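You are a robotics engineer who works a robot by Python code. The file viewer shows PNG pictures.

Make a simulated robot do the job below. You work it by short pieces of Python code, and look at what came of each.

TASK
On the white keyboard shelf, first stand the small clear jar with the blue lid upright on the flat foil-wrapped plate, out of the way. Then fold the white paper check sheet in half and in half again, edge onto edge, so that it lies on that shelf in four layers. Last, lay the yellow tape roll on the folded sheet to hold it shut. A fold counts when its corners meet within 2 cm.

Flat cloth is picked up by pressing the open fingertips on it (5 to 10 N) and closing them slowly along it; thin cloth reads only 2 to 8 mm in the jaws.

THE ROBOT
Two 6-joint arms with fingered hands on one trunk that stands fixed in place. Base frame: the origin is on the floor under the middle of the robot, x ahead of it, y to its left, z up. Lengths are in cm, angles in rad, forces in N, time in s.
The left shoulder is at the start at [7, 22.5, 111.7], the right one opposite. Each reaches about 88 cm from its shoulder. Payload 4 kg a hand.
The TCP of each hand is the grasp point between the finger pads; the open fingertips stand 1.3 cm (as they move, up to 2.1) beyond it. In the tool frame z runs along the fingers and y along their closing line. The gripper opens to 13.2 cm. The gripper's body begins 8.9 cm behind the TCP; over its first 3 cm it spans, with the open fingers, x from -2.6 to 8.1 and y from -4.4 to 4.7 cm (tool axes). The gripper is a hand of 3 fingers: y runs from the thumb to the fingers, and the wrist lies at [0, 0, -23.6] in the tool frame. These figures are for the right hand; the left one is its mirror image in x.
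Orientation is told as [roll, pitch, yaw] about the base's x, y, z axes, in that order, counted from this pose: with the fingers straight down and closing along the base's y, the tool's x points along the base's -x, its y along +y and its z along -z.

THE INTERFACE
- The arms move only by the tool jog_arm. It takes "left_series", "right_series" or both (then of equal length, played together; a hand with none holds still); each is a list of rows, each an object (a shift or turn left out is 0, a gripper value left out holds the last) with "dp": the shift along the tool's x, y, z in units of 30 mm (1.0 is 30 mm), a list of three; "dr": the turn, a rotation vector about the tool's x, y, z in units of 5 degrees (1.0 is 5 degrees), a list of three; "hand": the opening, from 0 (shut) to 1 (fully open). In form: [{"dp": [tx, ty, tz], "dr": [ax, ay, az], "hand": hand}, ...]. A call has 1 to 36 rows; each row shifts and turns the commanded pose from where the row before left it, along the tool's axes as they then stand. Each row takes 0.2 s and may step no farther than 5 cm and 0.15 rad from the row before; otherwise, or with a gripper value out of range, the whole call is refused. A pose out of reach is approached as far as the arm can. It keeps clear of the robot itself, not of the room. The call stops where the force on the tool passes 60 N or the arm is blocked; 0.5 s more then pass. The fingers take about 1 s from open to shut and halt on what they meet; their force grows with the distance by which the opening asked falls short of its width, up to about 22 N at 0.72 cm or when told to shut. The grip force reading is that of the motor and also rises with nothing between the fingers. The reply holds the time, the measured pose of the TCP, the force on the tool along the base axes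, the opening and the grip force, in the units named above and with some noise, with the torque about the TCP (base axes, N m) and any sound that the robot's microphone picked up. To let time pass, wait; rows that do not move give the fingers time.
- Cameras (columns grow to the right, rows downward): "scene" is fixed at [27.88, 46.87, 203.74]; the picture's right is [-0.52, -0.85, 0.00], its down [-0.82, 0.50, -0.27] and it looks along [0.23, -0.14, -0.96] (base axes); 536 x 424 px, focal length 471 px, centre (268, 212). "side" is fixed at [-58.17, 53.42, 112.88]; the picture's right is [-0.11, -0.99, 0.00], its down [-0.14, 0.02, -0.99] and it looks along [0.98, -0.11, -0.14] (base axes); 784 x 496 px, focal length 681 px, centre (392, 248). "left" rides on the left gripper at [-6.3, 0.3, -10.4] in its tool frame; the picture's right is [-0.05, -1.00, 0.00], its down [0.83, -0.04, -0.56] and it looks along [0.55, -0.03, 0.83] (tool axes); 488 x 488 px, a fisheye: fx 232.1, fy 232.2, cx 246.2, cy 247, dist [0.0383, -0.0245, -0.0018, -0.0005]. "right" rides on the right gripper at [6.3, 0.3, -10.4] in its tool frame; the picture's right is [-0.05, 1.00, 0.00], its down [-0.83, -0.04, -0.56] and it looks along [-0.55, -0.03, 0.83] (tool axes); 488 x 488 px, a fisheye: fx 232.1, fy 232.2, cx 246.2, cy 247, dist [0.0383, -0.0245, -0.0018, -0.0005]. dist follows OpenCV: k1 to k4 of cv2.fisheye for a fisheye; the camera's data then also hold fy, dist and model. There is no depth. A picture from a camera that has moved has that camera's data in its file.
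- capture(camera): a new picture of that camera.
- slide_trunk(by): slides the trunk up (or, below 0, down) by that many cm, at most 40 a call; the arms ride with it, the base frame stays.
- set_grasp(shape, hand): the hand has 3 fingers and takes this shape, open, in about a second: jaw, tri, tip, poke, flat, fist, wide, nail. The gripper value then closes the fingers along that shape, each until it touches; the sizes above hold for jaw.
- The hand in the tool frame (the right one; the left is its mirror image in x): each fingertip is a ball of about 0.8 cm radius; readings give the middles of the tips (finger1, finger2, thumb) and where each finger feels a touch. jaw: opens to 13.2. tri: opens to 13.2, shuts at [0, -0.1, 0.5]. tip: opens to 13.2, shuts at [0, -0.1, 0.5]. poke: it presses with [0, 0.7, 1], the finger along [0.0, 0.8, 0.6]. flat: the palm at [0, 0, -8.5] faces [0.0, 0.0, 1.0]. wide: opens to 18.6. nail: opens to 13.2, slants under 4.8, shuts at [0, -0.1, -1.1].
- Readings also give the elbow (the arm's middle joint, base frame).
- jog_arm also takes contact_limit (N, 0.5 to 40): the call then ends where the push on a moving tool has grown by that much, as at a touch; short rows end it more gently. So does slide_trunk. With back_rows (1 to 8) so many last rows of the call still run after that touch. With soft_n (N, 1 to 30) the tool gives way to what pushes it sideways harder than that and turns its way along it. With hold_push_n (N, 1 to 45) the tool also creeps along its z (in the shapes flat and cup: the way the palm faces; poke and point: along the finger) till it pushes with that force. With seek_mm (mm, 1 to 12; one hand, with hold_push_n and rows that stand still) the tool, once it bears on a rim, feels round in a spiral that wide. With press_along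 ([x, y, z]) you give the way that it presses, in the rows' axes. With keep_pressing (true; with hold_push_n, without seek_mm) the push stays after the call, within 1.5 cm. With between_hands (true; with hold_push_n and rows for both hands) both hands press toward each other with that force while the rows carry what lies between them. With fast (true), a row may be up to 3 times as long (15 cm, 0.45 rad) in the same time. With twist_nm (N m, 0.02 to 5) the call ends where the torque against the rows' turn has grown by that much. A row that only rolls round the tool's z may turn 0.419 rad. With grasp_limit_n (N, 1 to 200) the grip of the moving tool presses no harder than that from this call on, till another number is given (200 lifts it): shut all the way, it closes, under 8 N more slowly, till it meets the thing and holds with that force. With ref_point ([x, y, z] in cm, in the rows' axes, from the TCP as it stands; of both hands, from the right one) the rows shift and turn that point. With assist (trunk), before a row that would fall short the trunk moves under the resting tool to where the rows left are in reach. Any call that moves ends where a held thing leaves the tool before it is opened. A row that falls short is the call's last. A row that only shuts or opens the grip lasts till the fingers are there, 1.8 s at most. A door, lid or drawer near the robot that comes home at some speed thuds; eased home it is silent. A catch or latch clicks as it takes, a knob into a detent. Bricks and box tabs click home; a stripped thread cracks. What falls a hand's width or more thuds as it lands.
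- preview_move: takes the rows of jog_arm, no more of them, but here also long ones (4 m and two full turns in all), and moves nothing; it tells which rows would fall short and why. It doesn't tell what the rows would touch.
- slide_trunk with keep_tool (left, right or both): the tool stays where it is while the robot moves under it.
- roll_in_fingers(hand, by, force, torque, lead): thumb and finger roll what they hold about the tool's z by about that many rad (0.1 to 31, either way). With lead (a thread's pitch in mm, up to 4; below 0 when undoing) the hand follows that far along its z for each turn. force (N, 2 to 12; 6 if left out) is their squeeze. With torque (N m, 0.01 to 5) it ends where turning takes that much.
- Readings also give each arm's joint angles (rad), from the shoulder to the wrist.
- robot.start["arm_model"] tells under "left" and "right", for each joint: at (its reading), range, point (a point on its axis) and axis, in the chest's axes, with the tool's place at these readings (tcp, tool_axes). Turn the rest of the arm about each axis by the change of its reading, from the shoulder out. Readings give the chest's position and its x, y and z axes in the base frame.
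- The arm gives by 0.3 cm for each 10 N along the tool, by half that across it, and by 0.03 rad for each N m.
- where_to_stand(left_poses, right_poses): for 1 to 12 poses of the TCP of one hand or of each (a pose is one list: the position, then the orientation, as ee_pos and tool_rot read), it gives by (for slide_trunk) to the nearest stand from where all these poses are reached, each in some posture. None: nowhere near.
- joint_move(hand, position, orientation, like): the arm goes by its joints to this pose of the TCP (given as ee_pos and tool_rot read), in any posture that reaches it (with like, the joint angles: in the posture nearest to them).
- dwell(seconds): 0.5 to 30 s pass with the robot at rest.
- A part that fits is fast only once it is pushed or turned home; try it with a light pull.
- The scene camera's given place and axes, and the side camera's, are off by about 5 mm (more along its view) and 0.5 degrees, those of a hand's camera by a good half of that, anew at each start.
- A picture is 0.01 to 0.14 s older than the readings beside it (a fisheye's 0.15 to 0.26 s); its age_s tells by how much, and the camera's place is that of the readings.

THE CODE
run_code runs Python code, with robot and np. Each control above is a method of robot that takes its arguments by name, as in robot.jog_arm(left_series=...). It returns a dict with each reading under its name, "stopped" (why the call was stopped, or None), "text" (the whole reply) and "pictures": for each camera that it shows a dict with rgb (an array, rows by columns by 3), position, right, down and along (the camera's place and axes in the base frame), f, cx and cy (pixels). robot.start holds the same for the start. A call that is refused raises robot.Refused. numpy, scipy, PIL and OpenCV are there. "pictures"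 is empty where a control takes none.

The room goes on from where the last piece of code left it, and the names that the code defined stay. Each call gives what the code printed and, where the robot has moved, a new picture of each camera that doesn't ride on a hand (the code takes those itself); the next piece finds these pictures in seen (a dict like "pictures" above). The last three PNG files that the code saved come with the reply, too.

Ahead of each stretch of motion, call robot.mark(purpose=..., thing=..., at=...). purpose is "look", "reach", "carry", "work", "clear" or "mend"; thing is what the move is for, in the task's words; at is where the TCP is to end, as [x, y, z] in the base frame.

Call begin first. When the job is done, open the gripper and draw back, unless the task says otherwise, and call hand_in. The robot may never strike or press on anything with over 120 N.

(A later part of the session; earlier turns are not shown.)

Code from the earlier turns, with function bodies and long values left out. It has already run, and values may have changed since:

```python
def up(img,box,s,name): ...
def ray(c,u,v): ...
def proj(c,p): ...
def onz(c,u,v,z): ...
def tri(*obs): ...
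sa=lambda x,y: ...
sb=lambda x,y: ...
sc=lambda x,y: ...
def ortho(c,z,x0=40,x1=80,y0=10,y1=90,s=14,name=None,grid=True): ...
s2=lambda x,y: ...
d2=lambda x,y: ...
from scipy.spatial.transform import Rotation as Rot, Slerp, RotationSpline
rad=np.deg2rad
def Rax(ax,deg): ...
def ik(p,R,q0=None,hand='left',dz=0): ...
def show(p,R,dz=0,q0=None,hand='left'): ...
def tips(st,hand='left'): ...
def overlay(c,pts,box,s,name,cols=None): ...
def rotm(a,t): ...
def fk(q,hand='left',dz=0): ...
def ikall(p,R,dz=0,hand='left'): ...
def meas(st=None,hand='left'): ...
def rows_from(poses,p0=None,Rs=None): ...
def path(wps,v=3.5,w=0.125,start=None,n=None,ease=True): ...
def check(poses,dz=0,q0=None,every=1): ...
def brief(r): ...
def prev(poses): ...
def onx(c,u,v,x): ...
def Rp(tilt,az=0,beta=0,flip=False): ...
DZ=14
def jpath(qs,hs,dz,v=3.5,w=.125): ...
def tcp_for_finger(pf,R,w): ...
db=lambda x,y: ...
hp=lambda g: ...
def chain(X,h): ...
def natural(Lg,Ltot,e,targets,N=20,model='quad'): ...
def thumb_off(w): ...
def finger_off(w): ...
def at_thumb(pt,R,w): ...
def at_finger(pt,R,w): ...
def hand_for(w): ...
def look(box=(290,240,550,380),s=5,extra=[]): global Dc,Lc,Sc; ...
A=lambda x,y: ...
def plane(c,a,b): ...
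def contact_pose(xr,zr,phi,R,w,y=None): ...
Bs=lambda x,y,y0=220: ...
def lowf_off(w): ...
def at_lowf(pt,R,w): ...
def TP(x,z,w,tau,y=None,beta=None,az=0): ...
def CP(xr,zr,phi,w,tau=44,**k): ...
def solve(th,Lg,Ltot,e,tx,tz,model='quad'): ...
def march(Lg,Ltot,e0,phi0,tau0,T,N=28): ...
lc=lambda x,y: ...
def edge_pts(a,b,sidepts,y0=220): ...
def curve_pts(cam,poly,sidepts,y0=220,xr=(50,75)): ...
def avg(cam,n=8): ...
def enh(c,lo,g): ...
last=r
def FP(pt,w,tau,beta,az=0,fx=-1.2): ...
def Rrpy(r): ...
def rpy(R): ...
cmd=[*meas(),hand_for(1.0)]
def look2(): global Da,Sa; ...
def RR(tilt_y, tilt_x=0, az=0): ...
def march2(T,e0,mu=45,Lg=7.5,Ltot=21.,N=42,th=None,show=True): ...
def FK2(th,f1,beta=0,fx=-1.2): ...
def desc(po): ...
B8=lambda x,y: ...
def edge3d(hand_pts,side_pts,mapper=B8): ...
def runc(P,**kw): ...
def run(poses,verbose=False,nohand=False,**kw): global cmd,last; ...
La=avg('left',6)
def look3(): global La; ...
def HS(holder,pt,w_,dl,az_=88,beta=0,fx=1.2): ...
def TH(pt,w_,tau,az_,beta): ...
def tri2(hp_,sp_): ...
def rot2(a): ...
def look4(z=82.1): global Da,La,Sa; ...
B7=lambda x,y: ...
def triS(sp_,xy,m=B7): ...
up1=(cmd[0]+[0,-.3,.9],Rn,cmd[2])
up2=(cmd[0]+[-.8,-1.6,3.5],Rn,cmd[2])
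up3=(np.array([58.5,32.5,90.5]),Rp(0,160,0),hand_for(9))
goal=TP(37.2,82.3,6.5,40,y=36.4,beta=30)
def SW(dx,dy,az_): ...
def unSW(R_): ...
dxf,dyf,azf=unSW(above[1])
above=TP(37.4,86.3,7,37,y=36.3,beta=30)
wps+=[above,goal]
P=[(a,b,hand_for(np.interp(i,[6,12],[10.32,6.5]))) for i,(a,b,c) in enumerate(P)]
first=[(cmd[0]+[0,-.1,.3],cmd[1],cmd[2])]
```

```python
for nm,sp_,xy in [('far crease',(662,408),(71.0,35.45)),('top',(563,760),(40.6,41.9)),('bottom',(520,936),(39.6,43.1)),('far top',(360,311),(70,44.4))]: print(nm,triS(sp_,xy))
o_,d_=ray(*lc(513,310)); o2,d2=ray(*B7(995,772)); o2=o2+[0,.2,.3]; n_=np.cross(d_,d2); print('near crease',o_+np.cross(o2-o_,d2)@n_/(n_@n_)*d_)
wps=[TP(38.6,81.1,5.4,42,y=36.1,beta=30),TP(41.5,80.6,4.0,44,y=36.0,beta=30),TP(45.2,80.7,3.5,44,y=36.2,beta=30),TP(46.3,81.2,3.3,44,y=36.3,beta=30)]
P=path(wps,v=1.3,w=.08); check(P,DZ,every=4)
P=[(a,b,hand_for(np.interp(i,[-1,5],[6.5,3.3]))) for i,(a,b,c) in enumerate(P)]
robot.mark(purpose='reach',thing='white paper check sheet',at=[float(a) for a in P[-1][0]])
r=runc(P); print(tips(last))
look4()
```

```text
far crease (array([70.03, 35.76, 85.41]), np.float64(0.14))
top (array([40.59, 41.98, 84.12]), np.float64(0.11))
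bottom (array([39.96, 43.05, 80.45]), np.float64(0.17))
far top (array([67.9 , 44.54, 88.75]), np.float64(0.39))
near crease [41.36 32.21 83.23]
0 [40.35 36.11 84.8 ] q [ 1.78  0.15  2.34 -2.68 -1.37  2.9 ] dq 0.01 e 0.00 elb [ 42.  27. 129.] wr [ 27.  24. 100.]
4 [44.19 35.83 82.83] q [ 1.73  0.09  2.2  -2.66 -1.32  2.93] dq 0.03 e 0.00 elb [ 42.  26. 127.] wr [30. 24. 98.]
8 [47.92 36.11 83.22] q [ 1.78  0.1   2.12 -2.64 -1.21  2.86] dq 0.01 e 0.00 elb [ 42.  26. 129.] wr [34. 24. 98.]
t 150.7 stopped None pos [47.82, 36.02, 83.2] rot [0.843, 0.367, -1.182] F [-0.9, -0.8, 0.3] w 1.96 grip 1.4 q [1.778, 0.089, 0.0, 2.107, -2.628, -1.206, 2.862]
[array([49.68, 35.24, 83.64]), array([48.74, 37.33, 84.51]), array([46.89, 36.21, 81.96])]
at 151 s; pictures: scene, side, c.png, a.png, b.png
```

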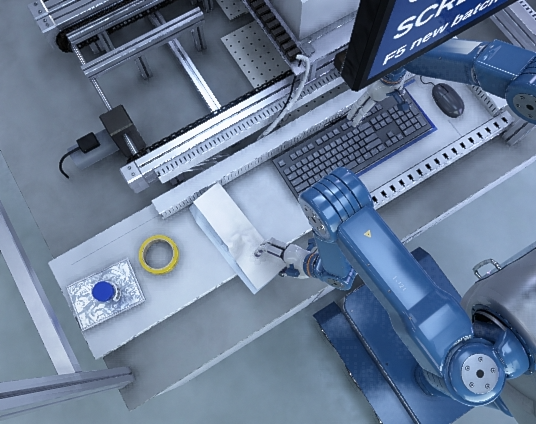

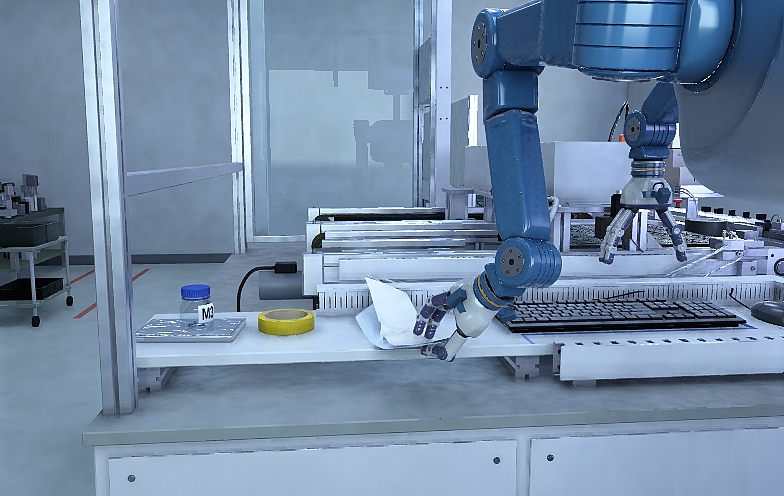

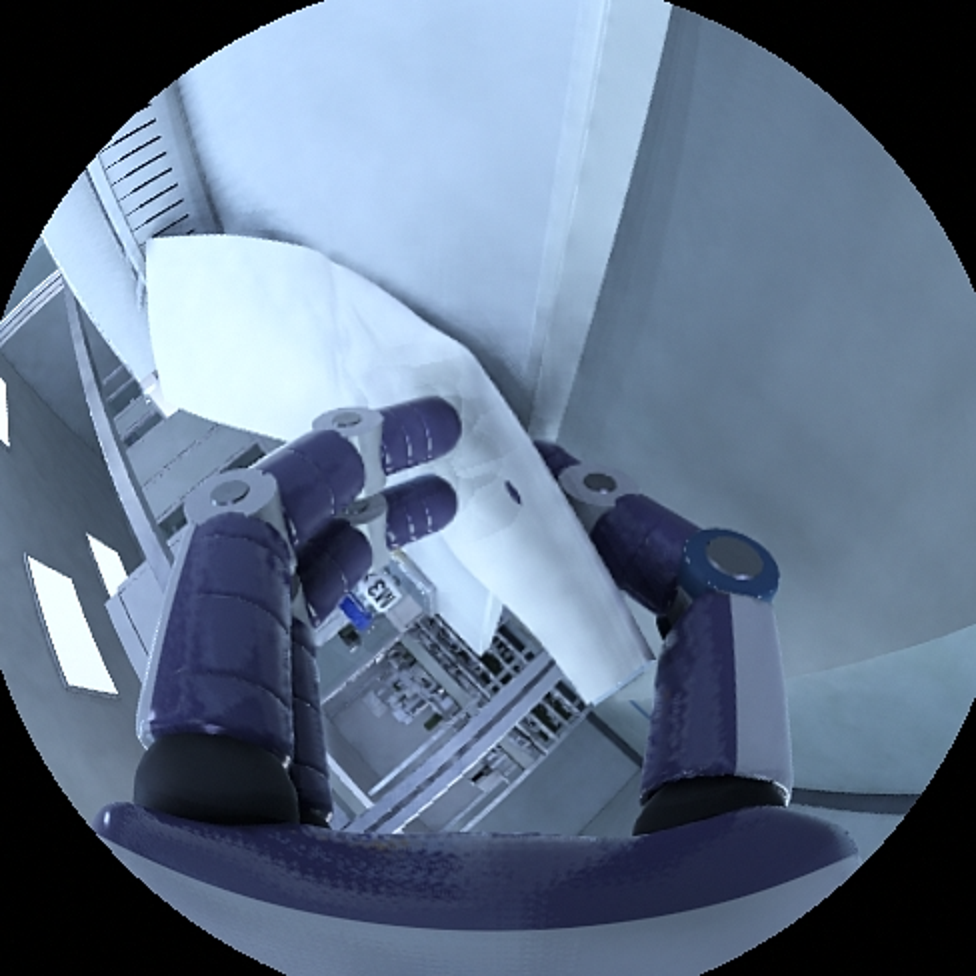

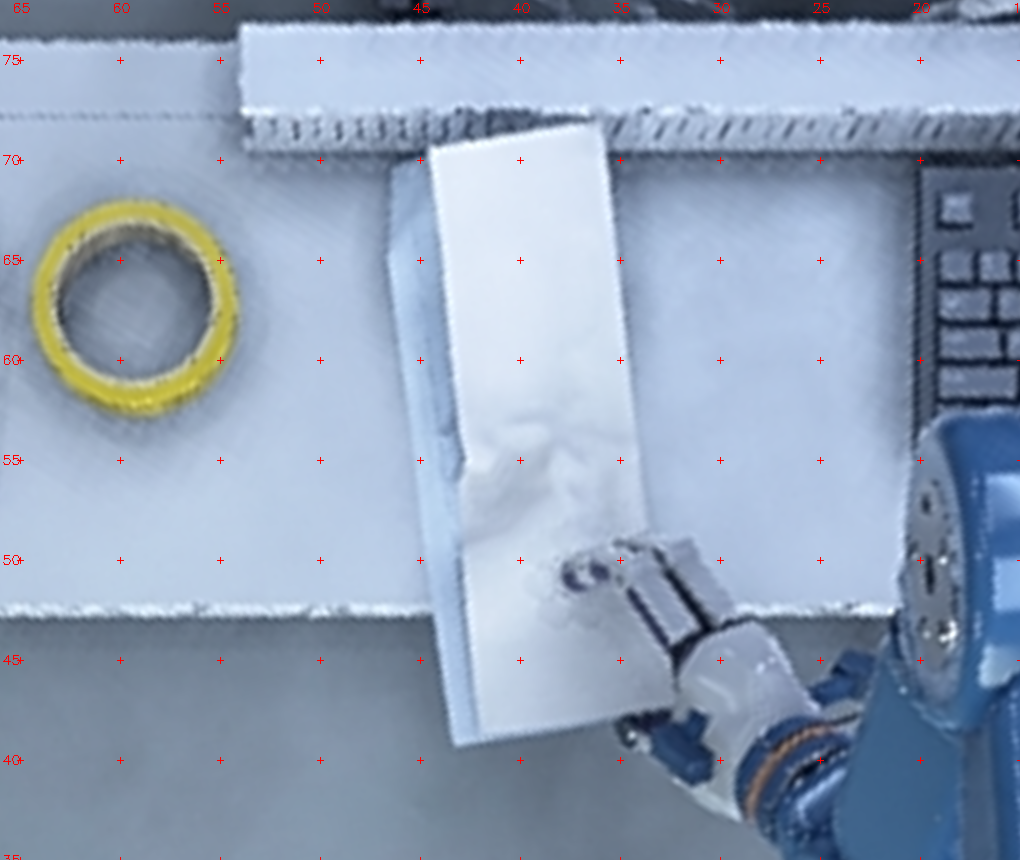

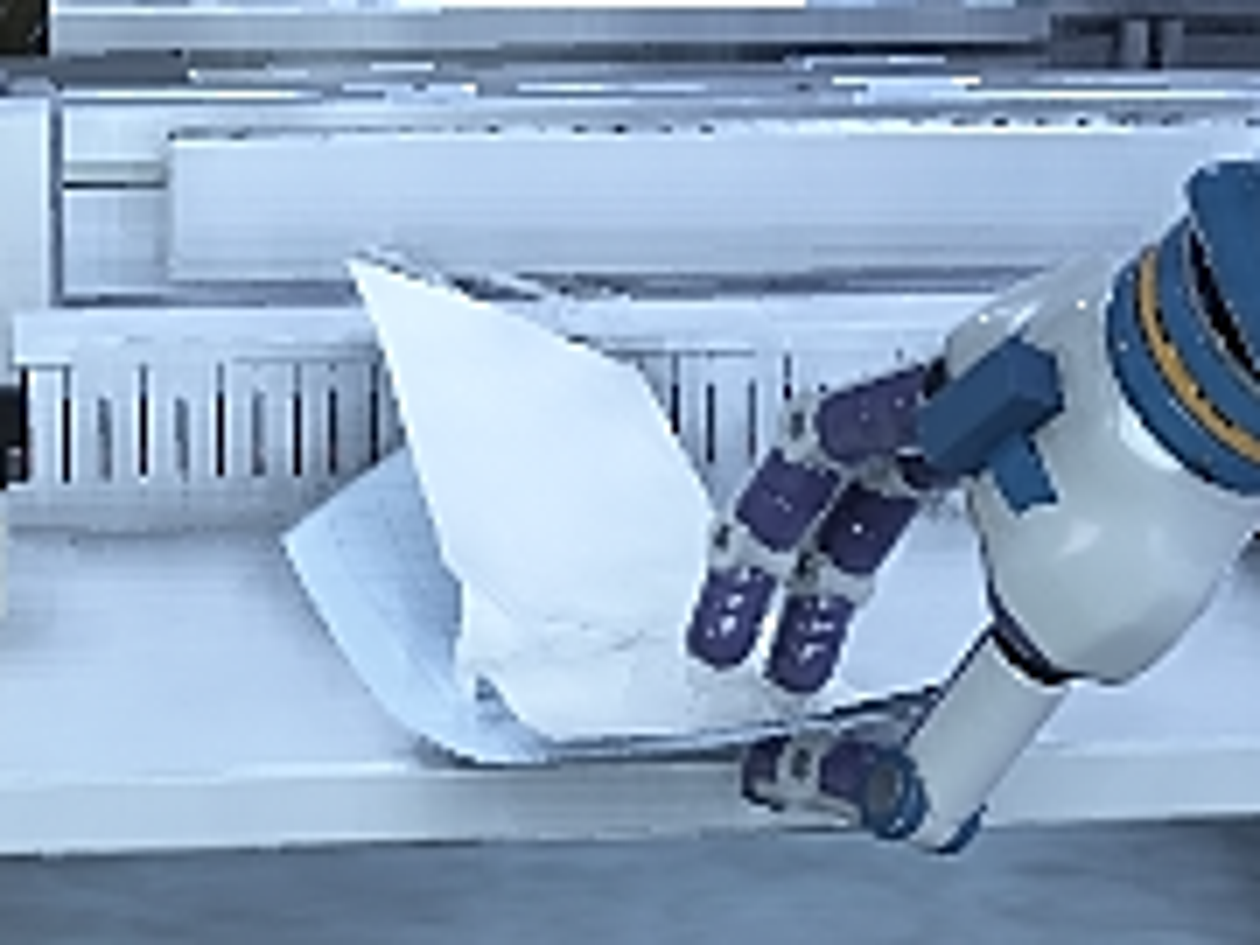

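```python
ws=1.85
cmd[2]=hand_for(3.3)
wps=[TP(46.6,82.8,ws,44,y=36.5,beta=30,az=-1),TP(46.6,84.1,ws,42,y=37.7,beta=30,az=-4),TP(47.4,85.6,ws,33,y=39.0,beta=29,az=-7)]
P=path(wps,v=.6,w=.06); print(len(P)); check(P,DZ,every=4)
robot.mark(purpose='work',thing='white paper check sheet',at=[float(a) for a in P[-1][0]])
r=run(P,nohand=True,grasp_limit_n=1.5); print(tips(last),r['left_fingertips'])
look4()
```

```text
11
0 [47.87 36.12 83.42] q [ 1.79  0.1   2.13 -2.64 -1.22  2.86] dq 0.02 e 0.00 elb [ 42.  26. 129.] wr [34. 24. 98.]
4 [47.71 36.93 85.12] q [ 1.86  0.2   2.19 -2.73 -1.23  2.76] dq 0.04 e 0.00 elb [ 41.  29. 131.] wr [ 33.  26. 100.]
8 [48.32 38.32 86.53] q [ 1.99  0.36  2.21 -2.77 -1.07  2.49] dq 0.08 e 0.00 elb [ 39.  34. 134.] wr [ 35.  28. 103.]
10 [48.73 38.65 86.88] q [ 2.03  0.39  2.2  -2.75 -1.01  2.4 ] dq 0.03 e 0.00 elb [ 38.  35. 135.] wr [ 36.  29. 104.]
t 152.8 stopped stopped in row 8 (left hand): the held thing left the tool; the commanded pose is now the measured one pos [47.89, 36.78, 85.37] rot [0.813, 0.377, -1.259] F [-0.5, 0.1, 0.5] w 3.29 grip 0.0 q [1.868, 0.208, 0.0, 2.185, -2.74, -1.215, 2.749]
stopped in row 8 (left hand): the held thing left the tool; the commanded pose is now the measured one
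[array([50.32, 35.89, 86.27]), array([49.56, 37.93, 87.12]), array([46.23, 37.12, 83.33])] [[-1.15, 2.44, 0.5], [1.19, 2.36, 0.44], [0.02, -2.61, 0.44]]
at 153 s; pictures: scene, side, c.png, a.png, b.png
```

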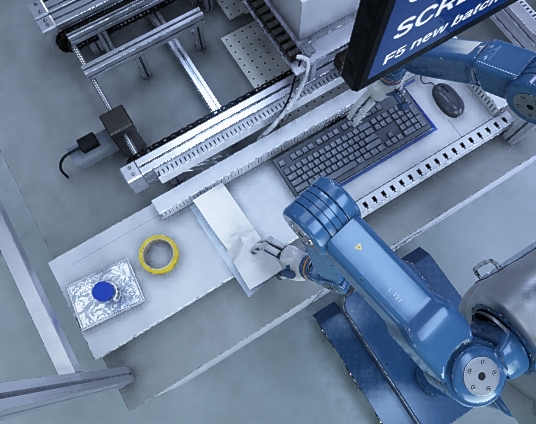

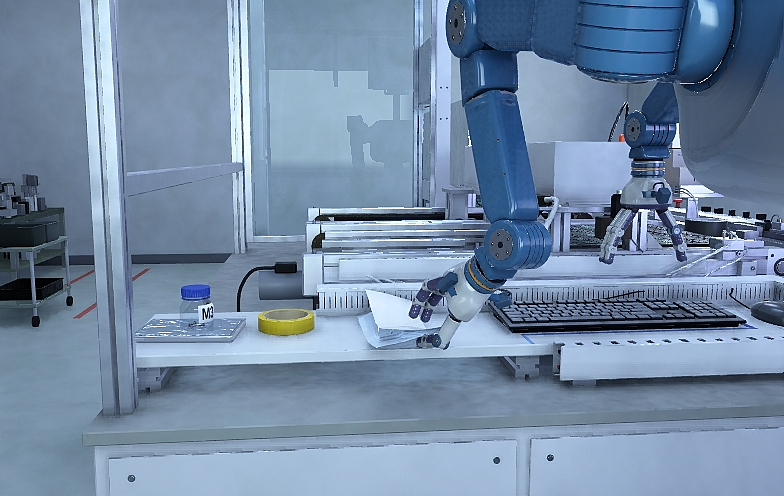

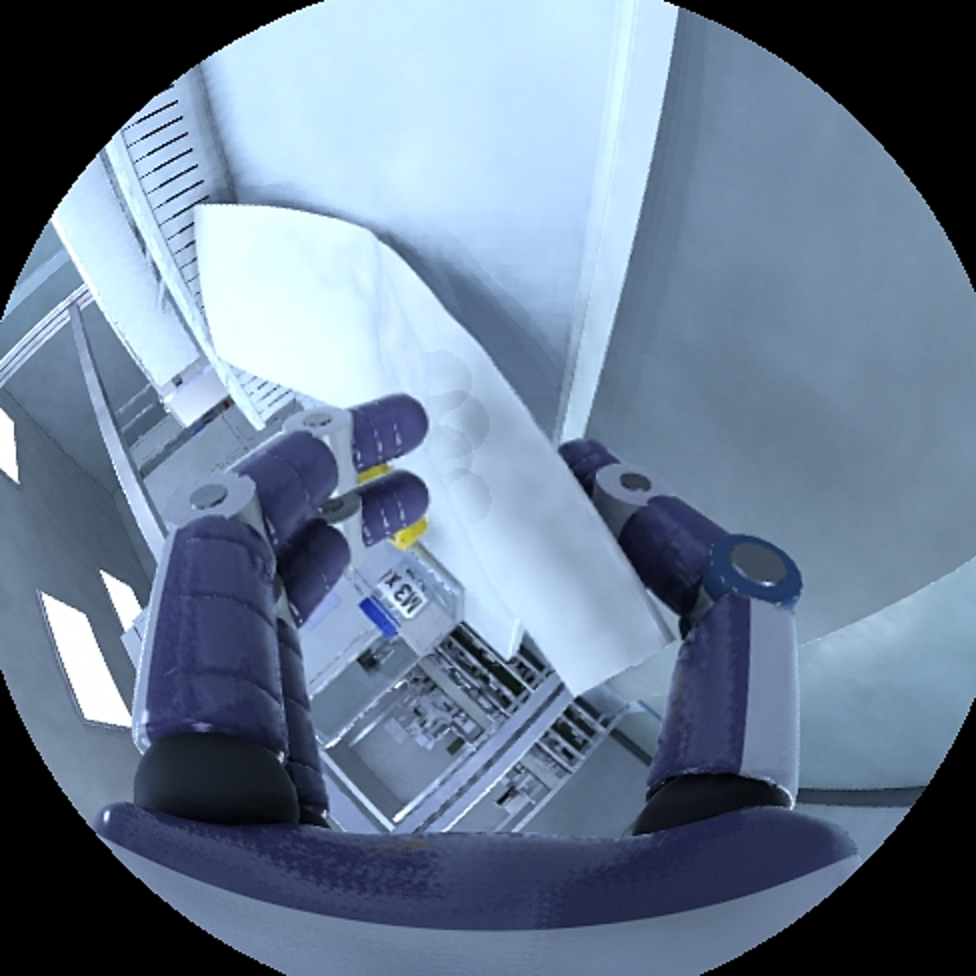

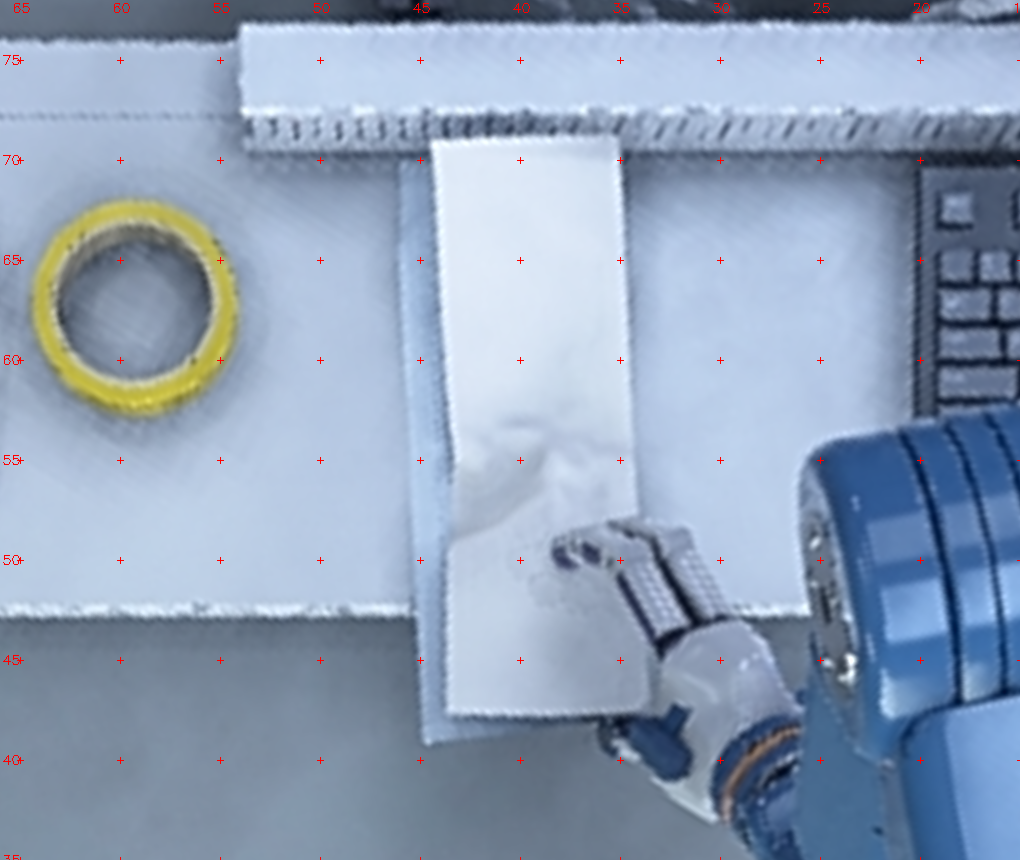

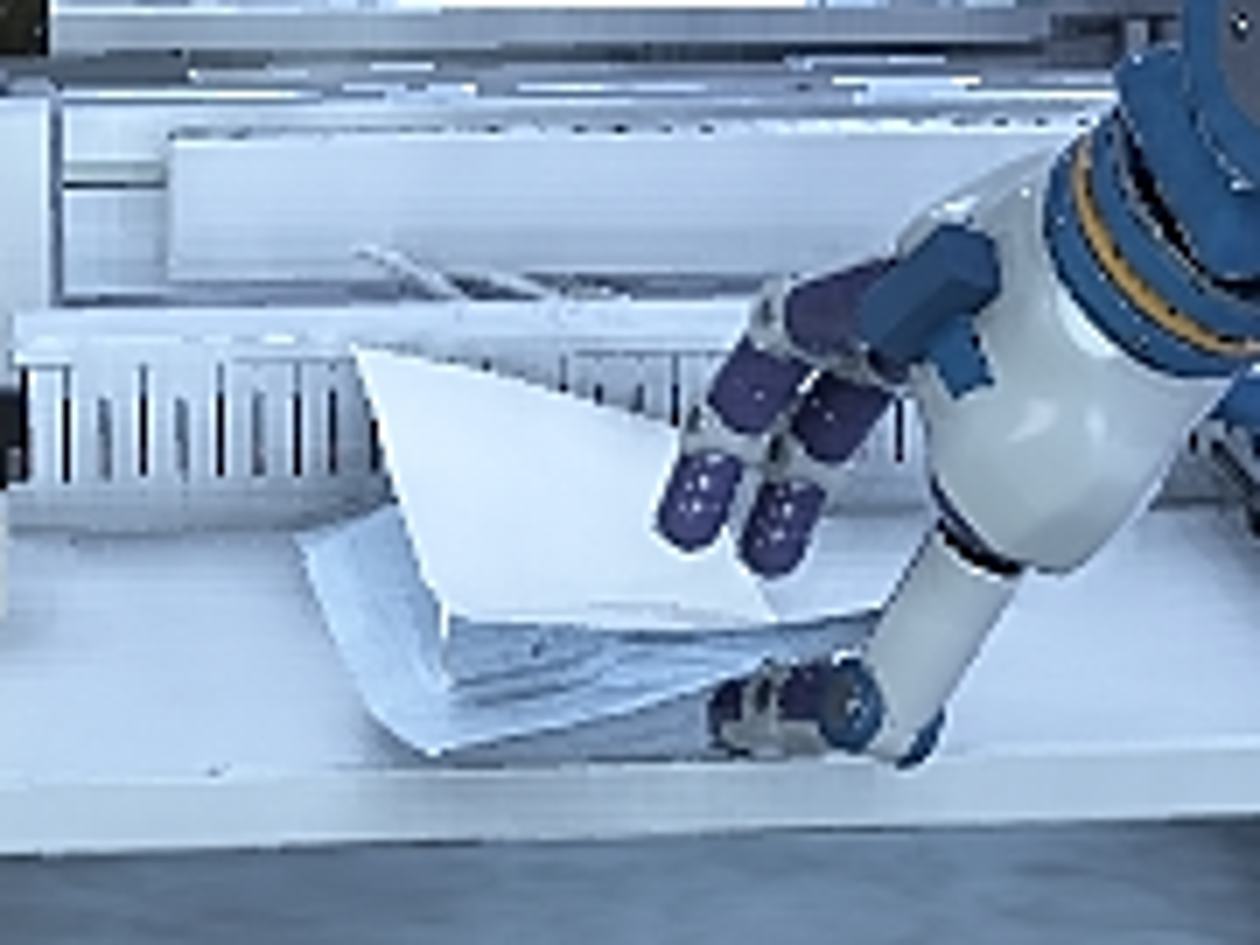

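```python
def ony(c,u,v,y):
    o,d=ray(c,u,v); return o+d*(y-o[1])/d[1]
def triH(hp_,xy):
    o1,d1=ray(*lc(*hp_)); o2,d2=ray(Sc,*proj(Sc,[xy[0],xy[1],82.1])); o2=o2+np.array([.2,0,0]); n_=np.cross(d1,d2)
    return (o1+np.cross(o2-o1,d2)@n_/(n_@n_)*d1).round(2), round(abs((o2-o1)@n_)/np.linalg.norm(n_),2)
print('cam',Lc['position'])
print('far crease',triH((195,207),(71.2,35.15)))
for hp_ in [(195,207),(260,205),(330,215),(372,230),(400,258),(440,305),(472,335),(520,395),(560,455),(620,550),(675,640)]:
    print(hp_,[ony(*lc(*hp_),y_).round(2) for y_ in (34.0,34.5,35.0)])
overlay(enh(La,100,1.7),[],(80,80,300,260),6,'c.png')
```

```text
cam [43.45 26.24 89.9 ]
far crease (array([70.6 , 34.99, 84.89]), np.float64(0.46))
(195, 207) [array([67.52, 34.  , 85.45]), array([69.08, 34.5 , 85.17]), array([70.63, 35.  , 84.88])]
(260, 205) [array([63.13, 34.  , 83.64]), array([64.4 , 34.5 , 83.24]), array([65.67, 35.  , 82.83])]
(330, 215) [array([58.89, 34.  , 82.54]), array([59.89, 34.5 , 82.07]), array([60.88, 35.  , 81.6 ])]
(372, 230) [array([56.4 , 34.  , 82.34]), array([57.24, 34.5 , 81.85]), array([58.07, 35.  , 81.36])]
(400, 258) [array([54.12, 34.  , 82.89]), array([54.81, 34.5 , 82.44]), array([55.49, 35.  , 81.99])]
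(440, 305) [array([51.38, 34.  , 83.68]), array([51.89, 34.5 , 83.28]), array([52.4 , 35.  , 82.88])]
(472, 335) [array([49.88, 34.  , 83.96]), array([50.3 , 34.5 , 83.57]), array([50.71, 35.  , 83.19])]
(520, 395) [array([47.71, 34.  , 84.61]), array([47.98, 34.5 , 84.27]), array([48.26, 35.  , 83.93])]
(560, 455) [array([46.06, 34.  , 85.22]), array([46.23, 34.5 , 84.92]), array([46.4 , 35.  , 84.62])]
(620, 550) [array([43.92, 34.  , 86.03]), array([43.95, 34.5 , 85.78]), array([43.98, 35.  , 85.53])]
(675, 640) [array([42.11, 34.  , 86.69]), array([42.03, 34.5 , 86.48]), array([41.94, 35.  , 86.28])]
at 153 s; pictures: c.png
```

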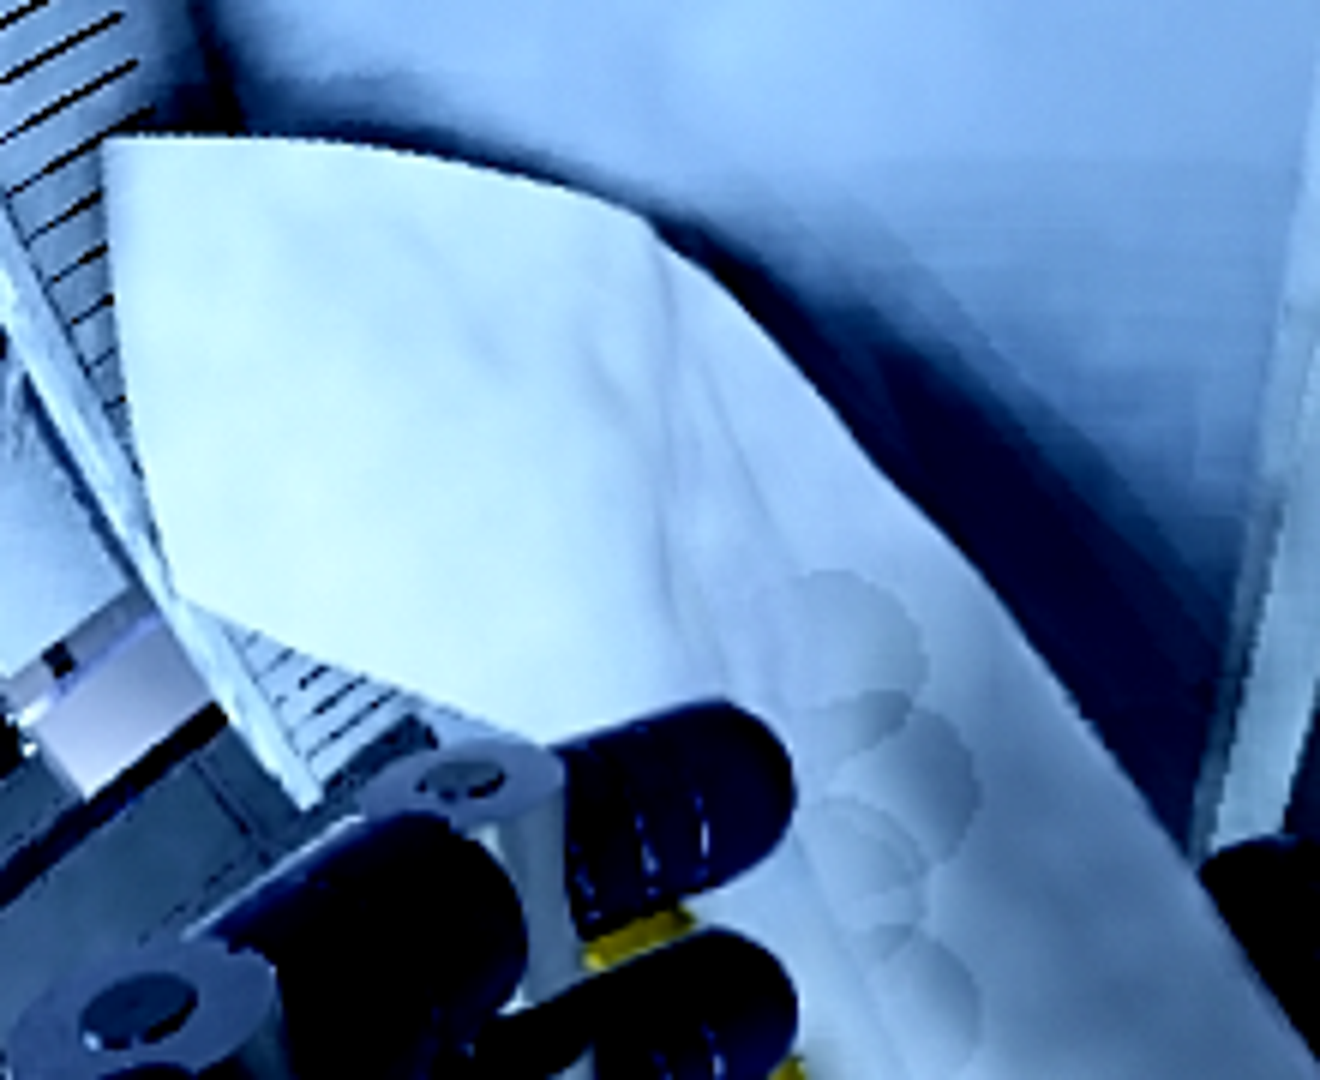

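```python
def ARC(al,r_=10.2,H=(56.3,82.1)):
    a=rad(al); return H[0]-r_*np.cos(a)-.9*np.sin(a), H[1]+r_*np.sin(a)-.9*np.cos(a)
cmd[2]=hand_for(3.3)
wps=[TP(*ARC(al),w_,tau,y=y_,beta=be,az=-3.5) for al,w_,tau,y_,be in [(24,2.7,37,37.4,30),(39,2.2,24,37.6,29),(54,2.2,11,37.7,27),(70,2.2,-3,37.8,23)]]
for w_ in wps: print(desc(w_))
P=path(wps,v=.9,w=.07); print(len(P)); check(P,DZ,every=4)
P=[(a,b,hand_for(np.interp(i,[0,3],[3.3,2.2]))) for i,(a,b,c) in enumerate(P)]
robot.mark(purpose='work',thing='white paper check sheet',at=[float(a) for a in P[-1][0]])
r=runc(P,grasp_limit_n=1); print(tips(last),r['left_fingertips'])
look4()
```

```text
w 2.70 th [46.62 37.4  85.43] f1 [50.48 36.17 87.53] f2 [49.88 38.29 88.48] rpy [ 41.   23.5 -74.3]
w 2.20 th [47.81 37.6  87.82] f1 [51.57 36.37 88.79] f2 [51.23 38.49 89.86] rpy [ 27.   26.3 -80.8]
w 2.20 th [49.58 37.7  89.82] f1 [53.46 36.44 89.94] f2 [53.38 38.58 91.01] rpy [ 12.3  26.5 -87.9]
w 2.20 th [51.97 37.8  91.38] f1 [55.76 36.5  90.61] f2 [55.94 38.7  91.55] rpy [ -3.3  23.  -94.8]
15
0 [47.92 36.85 85.68] q [ 1.89  0.21  2.2  -2.73 -1.2   2.73] dq 0.02 e 0.00 elb [ 41.  29. 132.] wr [ 34.  26. 101.]
4 [48.84 37.24 88.18] q [ 2.08  0.24  2.2  -2.54 -0.9   2.41] dq 0.10 e 0.00 elb [ 39.  30. 138.] wr [ 38.  26. 106.]
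8 [50.8  37.38 90.1 ] q [ 2.2   0.21  2.05 -2.01 -0.58  1.78] dq 0.20 e 0.00 elb [ 37.  29. 141.] wr [ 45.  27. 110.]
12 [53.26 37.49 91.39] q [ 2.2   0.19  1.79 -1.14 -0.57  0.82] dq 0.23 e 0.00 elb [ 37.  29. 141.] wr [ 52.  28. 113.]
14 [53.99 37.53 91.62] q [ 2.18  0.19  1.7  -0.95 -0.64  0.6 ] dq 0.06 e 0.00 elb [ 38.  28. 141.] wr [ 55.  28. 113.]
t 157.0 stopped None pos [53.84, 37.46, 91.46] rot [-0.06, 0.393, -1.656] F [-0.1, -0.4, -1.1] w 2.29 grip 0.1 q [2.168, 0.185, 0.0, 1.684, -0.93, -0.639, 0.581]
[array([55.67, 36.47, 90.36]), array([55.85, 38.64, 91.4 ]), array([51.85, 37.77, 91.21])] [[-1.19, 1.95, 0.58], [1.22, 1.93, 0.46], [0.03, -1.99, 0.4]]
at 157 s; pictures: scene, side, c.png, a.png, b.png
```

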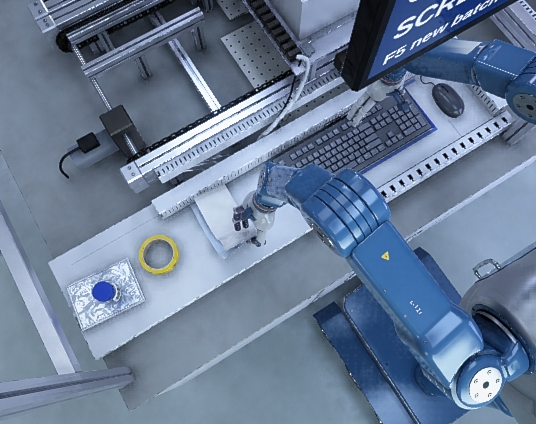

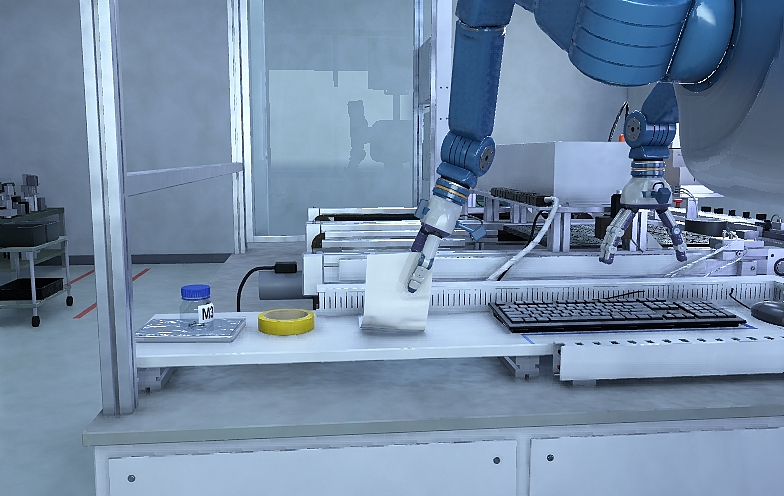

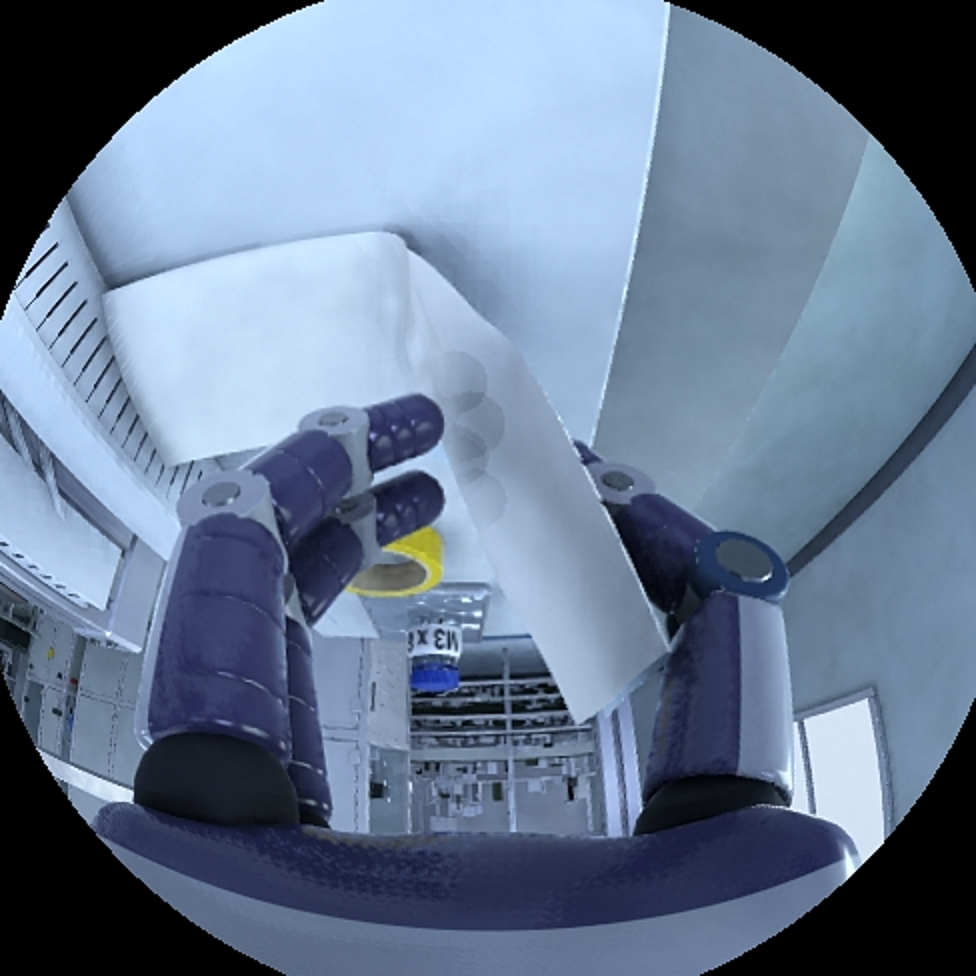

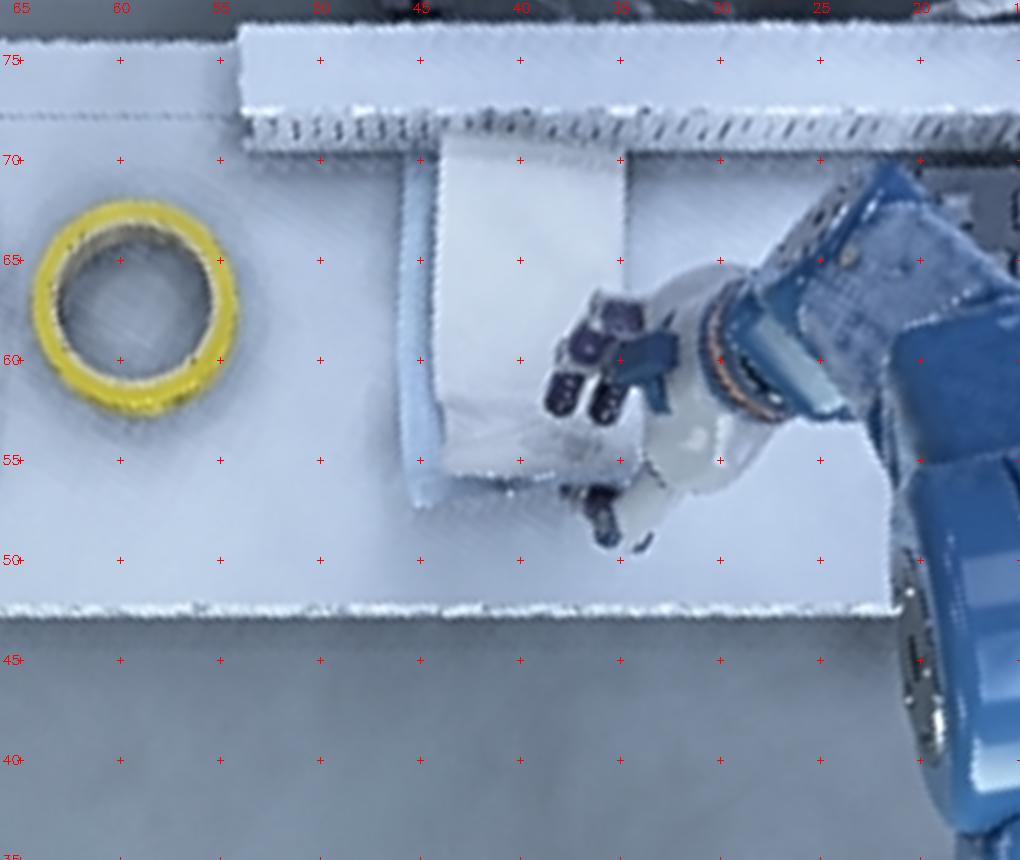

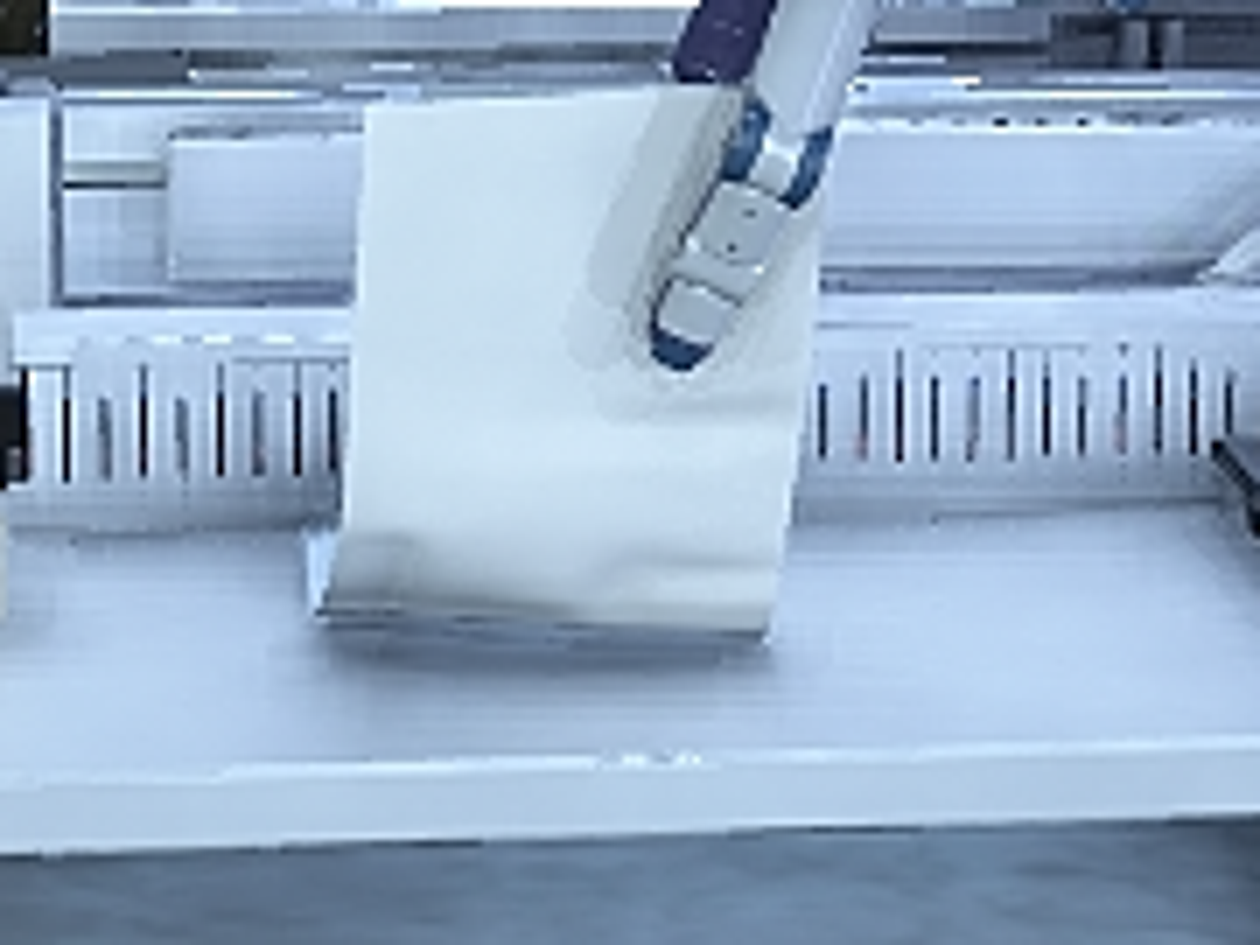

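```python
def prof(hps,ys):
    pts_=[]
    for hp_,y_ in zip(hps,np.broadcast_to(ys,len(hps))): pts_.append(ony(*lc(*hp_),y_))
    pts_=np.array(pts_); a_=np.r_[0,np.cumsum(np.linalg.norm(np.diff(pts_,axis=0),axis=1))]
    for p_,s_,hp_ in zip(pts_,a_,hps): print(hp_,p_.round(2),'arc %.2f'%s_)
    return pts_
print('cam',Lc['position'])
print('bend by side',[onx(*B7(*p_),x_).round(2) for p_,x_ in [((768,635),56),((790,520),53.8),((820,210),51.5),((322,612),56),((365,107),50.5)]])
prof([(105,293),(170,267),(250,248),(330,236),(380,232),(402,238),(410,252),(440,277),(480,315),(512,343),(560,420),(620,545),(668,645)],np.array([34.7,34.7,34.6,34.6,34.55,34.55,34.55,34.55,34.55,34.55,34.55,34.55,34.55]))
overlay(enh(La,90,1.7),[],(40,90,300,260),5,'c.png')
```

```text
cam [53.94 27.7  98.6 ]
bend by side [array([56.  , 34.71, 82.32]), array([53.8 , 34.55, 85.77]), array([51.5 , 34.27, 93.8 ]), array([56.  , 45.81, 83.24]), array([50.5 , 45.11, 96.6 ])]
(105, 293) [71.03 34.7  82.25] arc 0.00
(170, 267) [67.18 34.7  81.76] arc 3.88
(250, 248) [62.87 34.6  82.18] arc 8.21
(330, 236) [59.43 34.6  82.45] arc 11.66
(380, 232) [57.48 34.55 82.79] arc 13.65
(402, 238) [56.6  34.55 83.52] arc 14.79
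(410, 252) [56.2  34.55 84.68] arc 16.02
(440, 277) [55.15 34.55 86.49] arc 18.11
(480, 315) [54.02 34.55 88.57] arc 20.47
(512, 343) [53.29 34.55 89.79] arc 21.90
(560, 420) [52.48 34.55 92.32] arc 24.55
(620, 545) [51.78 34.55 95.17] arc 27.49
(668, 645) [51.28 34.55 96.96] arc 29.35
at 157 s; pictures: c.png
```

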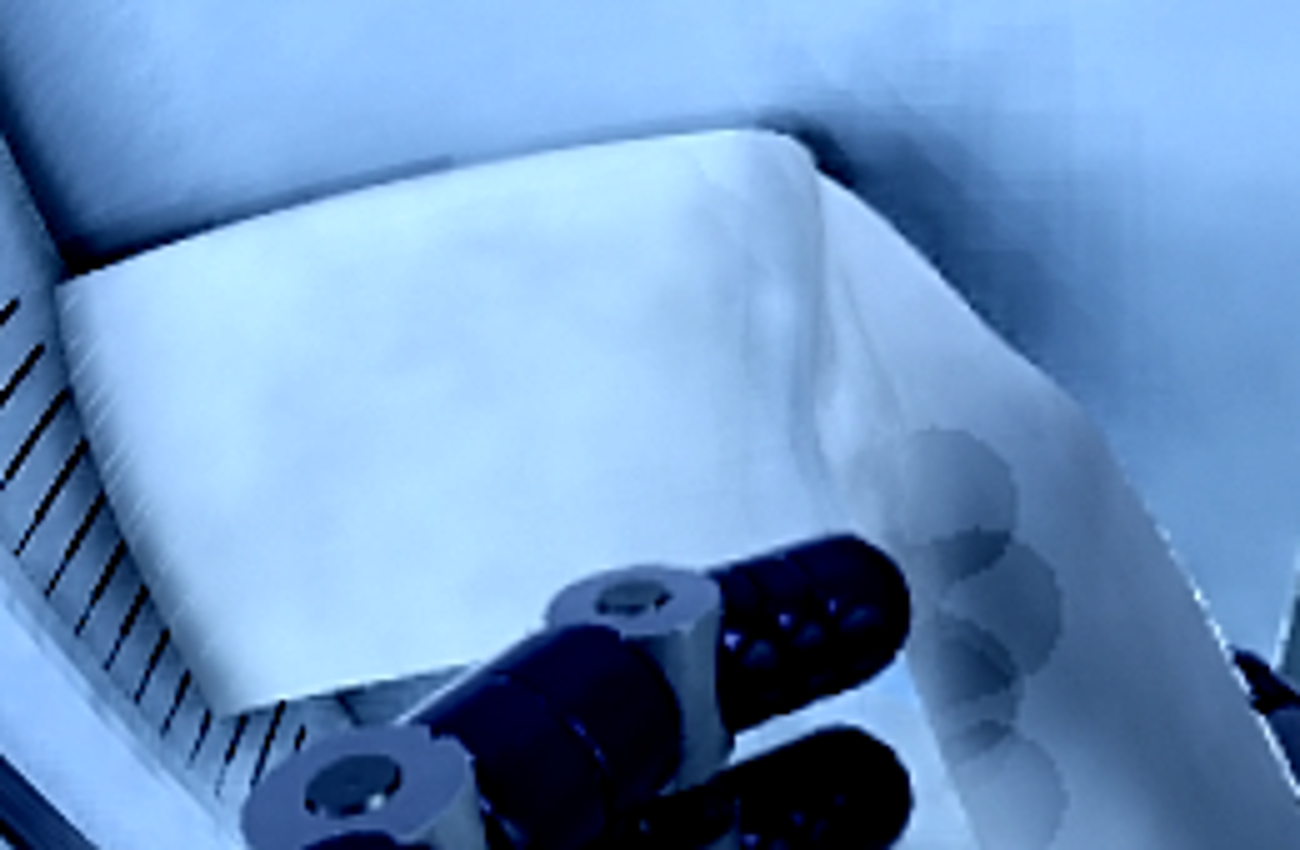

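```python
def ARC2(al,r_,rho=1.3,Lb=14.6,x0=70.5):
    a=rad(al); xT=x0-(Lb-rho*a/2); l_=r_-rho*a/2
    return xT-rho*np.sin(a)-l_*np.cos(a)-.9*np.sin(a), 82.1+rho*(1-np.cos(a))+l_*np.sin(a)-.9*np.cos(a)
wps=[TP(*ARC2(al,r_),w_,tau,y=37.8,beta=be,az=-3) for al,r_,w_,tau,be in [(88,9.8,4.5,2,23),(104,9.55,7.2,11,23),(121,9.3,7.2,19,24),(138,9.05,7.2,26,25)]]
for w_ in wps: print(desc(w_))
P=path(wps,v=.9,w=.07); print(len(P),[round(p_[2]*13.2,1) for p_ in P]); check(P,DZ,every=4)
P[0]=(P[0][0],P[0][1],hand_for(2.55))
robot.mark(purpose='work',thing='white paper check sheet',at=[float(a) for a in P[-1][0]])
r=runc(P); print(tips(last),r['left_fingertips'])
look4()
```

```text
w 4.50 th [54.39 37.8  92.12] f1 [60.54 36.41 91.78] f2 [60.63 38.62 92.71] rpy [  2.2  23.  -92.2]
w 7.20 th [56.97 37.8  92.05] f1 [65.75 36.27 93.2 ] f2 [65.68 38.49 94.12] rpy [ 11.9  22.6 -88.4]
w 7.20 th [59.47 37.8  91.33] f1 [68.01 36.3  93.68] f2 [67.8 38.5 94.6] rpy [ 20.7  22.6 -84.8]
w 7.20 th [61.56 37.8  90.04] f1 [69.75 36.32 93.41] f2 [69.42 38.52 94.32] rpy [ 28.3  22.3 -81.4]
16 [2.4, 2.7, 3.3, 3.8, 4.3, 4.9, 5.7, 6.4, 7.0, 7.2, 7.2, 7.2, 7.2, 7.2, 7.2, 7.2]
0 [54.27 37.52 91.71] q [ 2.18  0.18  1.69 -0.95 -0.63  0.6 ] dq 0.02 e 0.00 elb [ 38.  28. 141.] wr [ 55.  28. 113.]
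4 [57.28 37.49 92.52] q [ 2.17  0.18  1.64 -0.94 -0.61  0.62] dq 0.02 e 0.00 elb [ 38.  28. 140.] wr [ 56.  28. 114.]
8 [60.55 37.43 93.21] q [ 2.17  0.18  1.62 -1.06 -0.53  0.76] dq 0.04 e 0.00 elb [ 38.  28. 141.] wr [ 57.  28. 115.]
12 [63.86 37.43 93.09] q [ 2.15  0.17  1.64 -1.46 -0.43  1.21] dq 0.15 e 0.00 elb [ 38.  28. 140.] wr [ 56.  28. 113.]
15 [65.45 37.43 92.33] q [ 2.11  0.17  1.63 -1.77 -0.42  1.56] dq 0.06 e 0.00 elb [ 39.  28. 139.] wr [ 56.  28. 112.]
t 161.0 stopped None pos [65.3, 37.47, 92.43] rot [0.482, 0.387, -1.424] F [0.4, 1.3, -0.1] w 7.13 grip 0.1 q [2.108, 0.166, 0.0, 1.616, -1.714, -0.417, 1.499]
[array([69.59, 36.36, 93.37]), array([69.22, 38.59, 94.31]), array([61.37, 37.8 , 90.14])] [[-1.24, 4.32, 0.54], [1.21, 4.3, 0.51], [-0.03, -4.54, 0.4]]
at 161 s; pictures: scene, side, c.png, a.png, b.png
```

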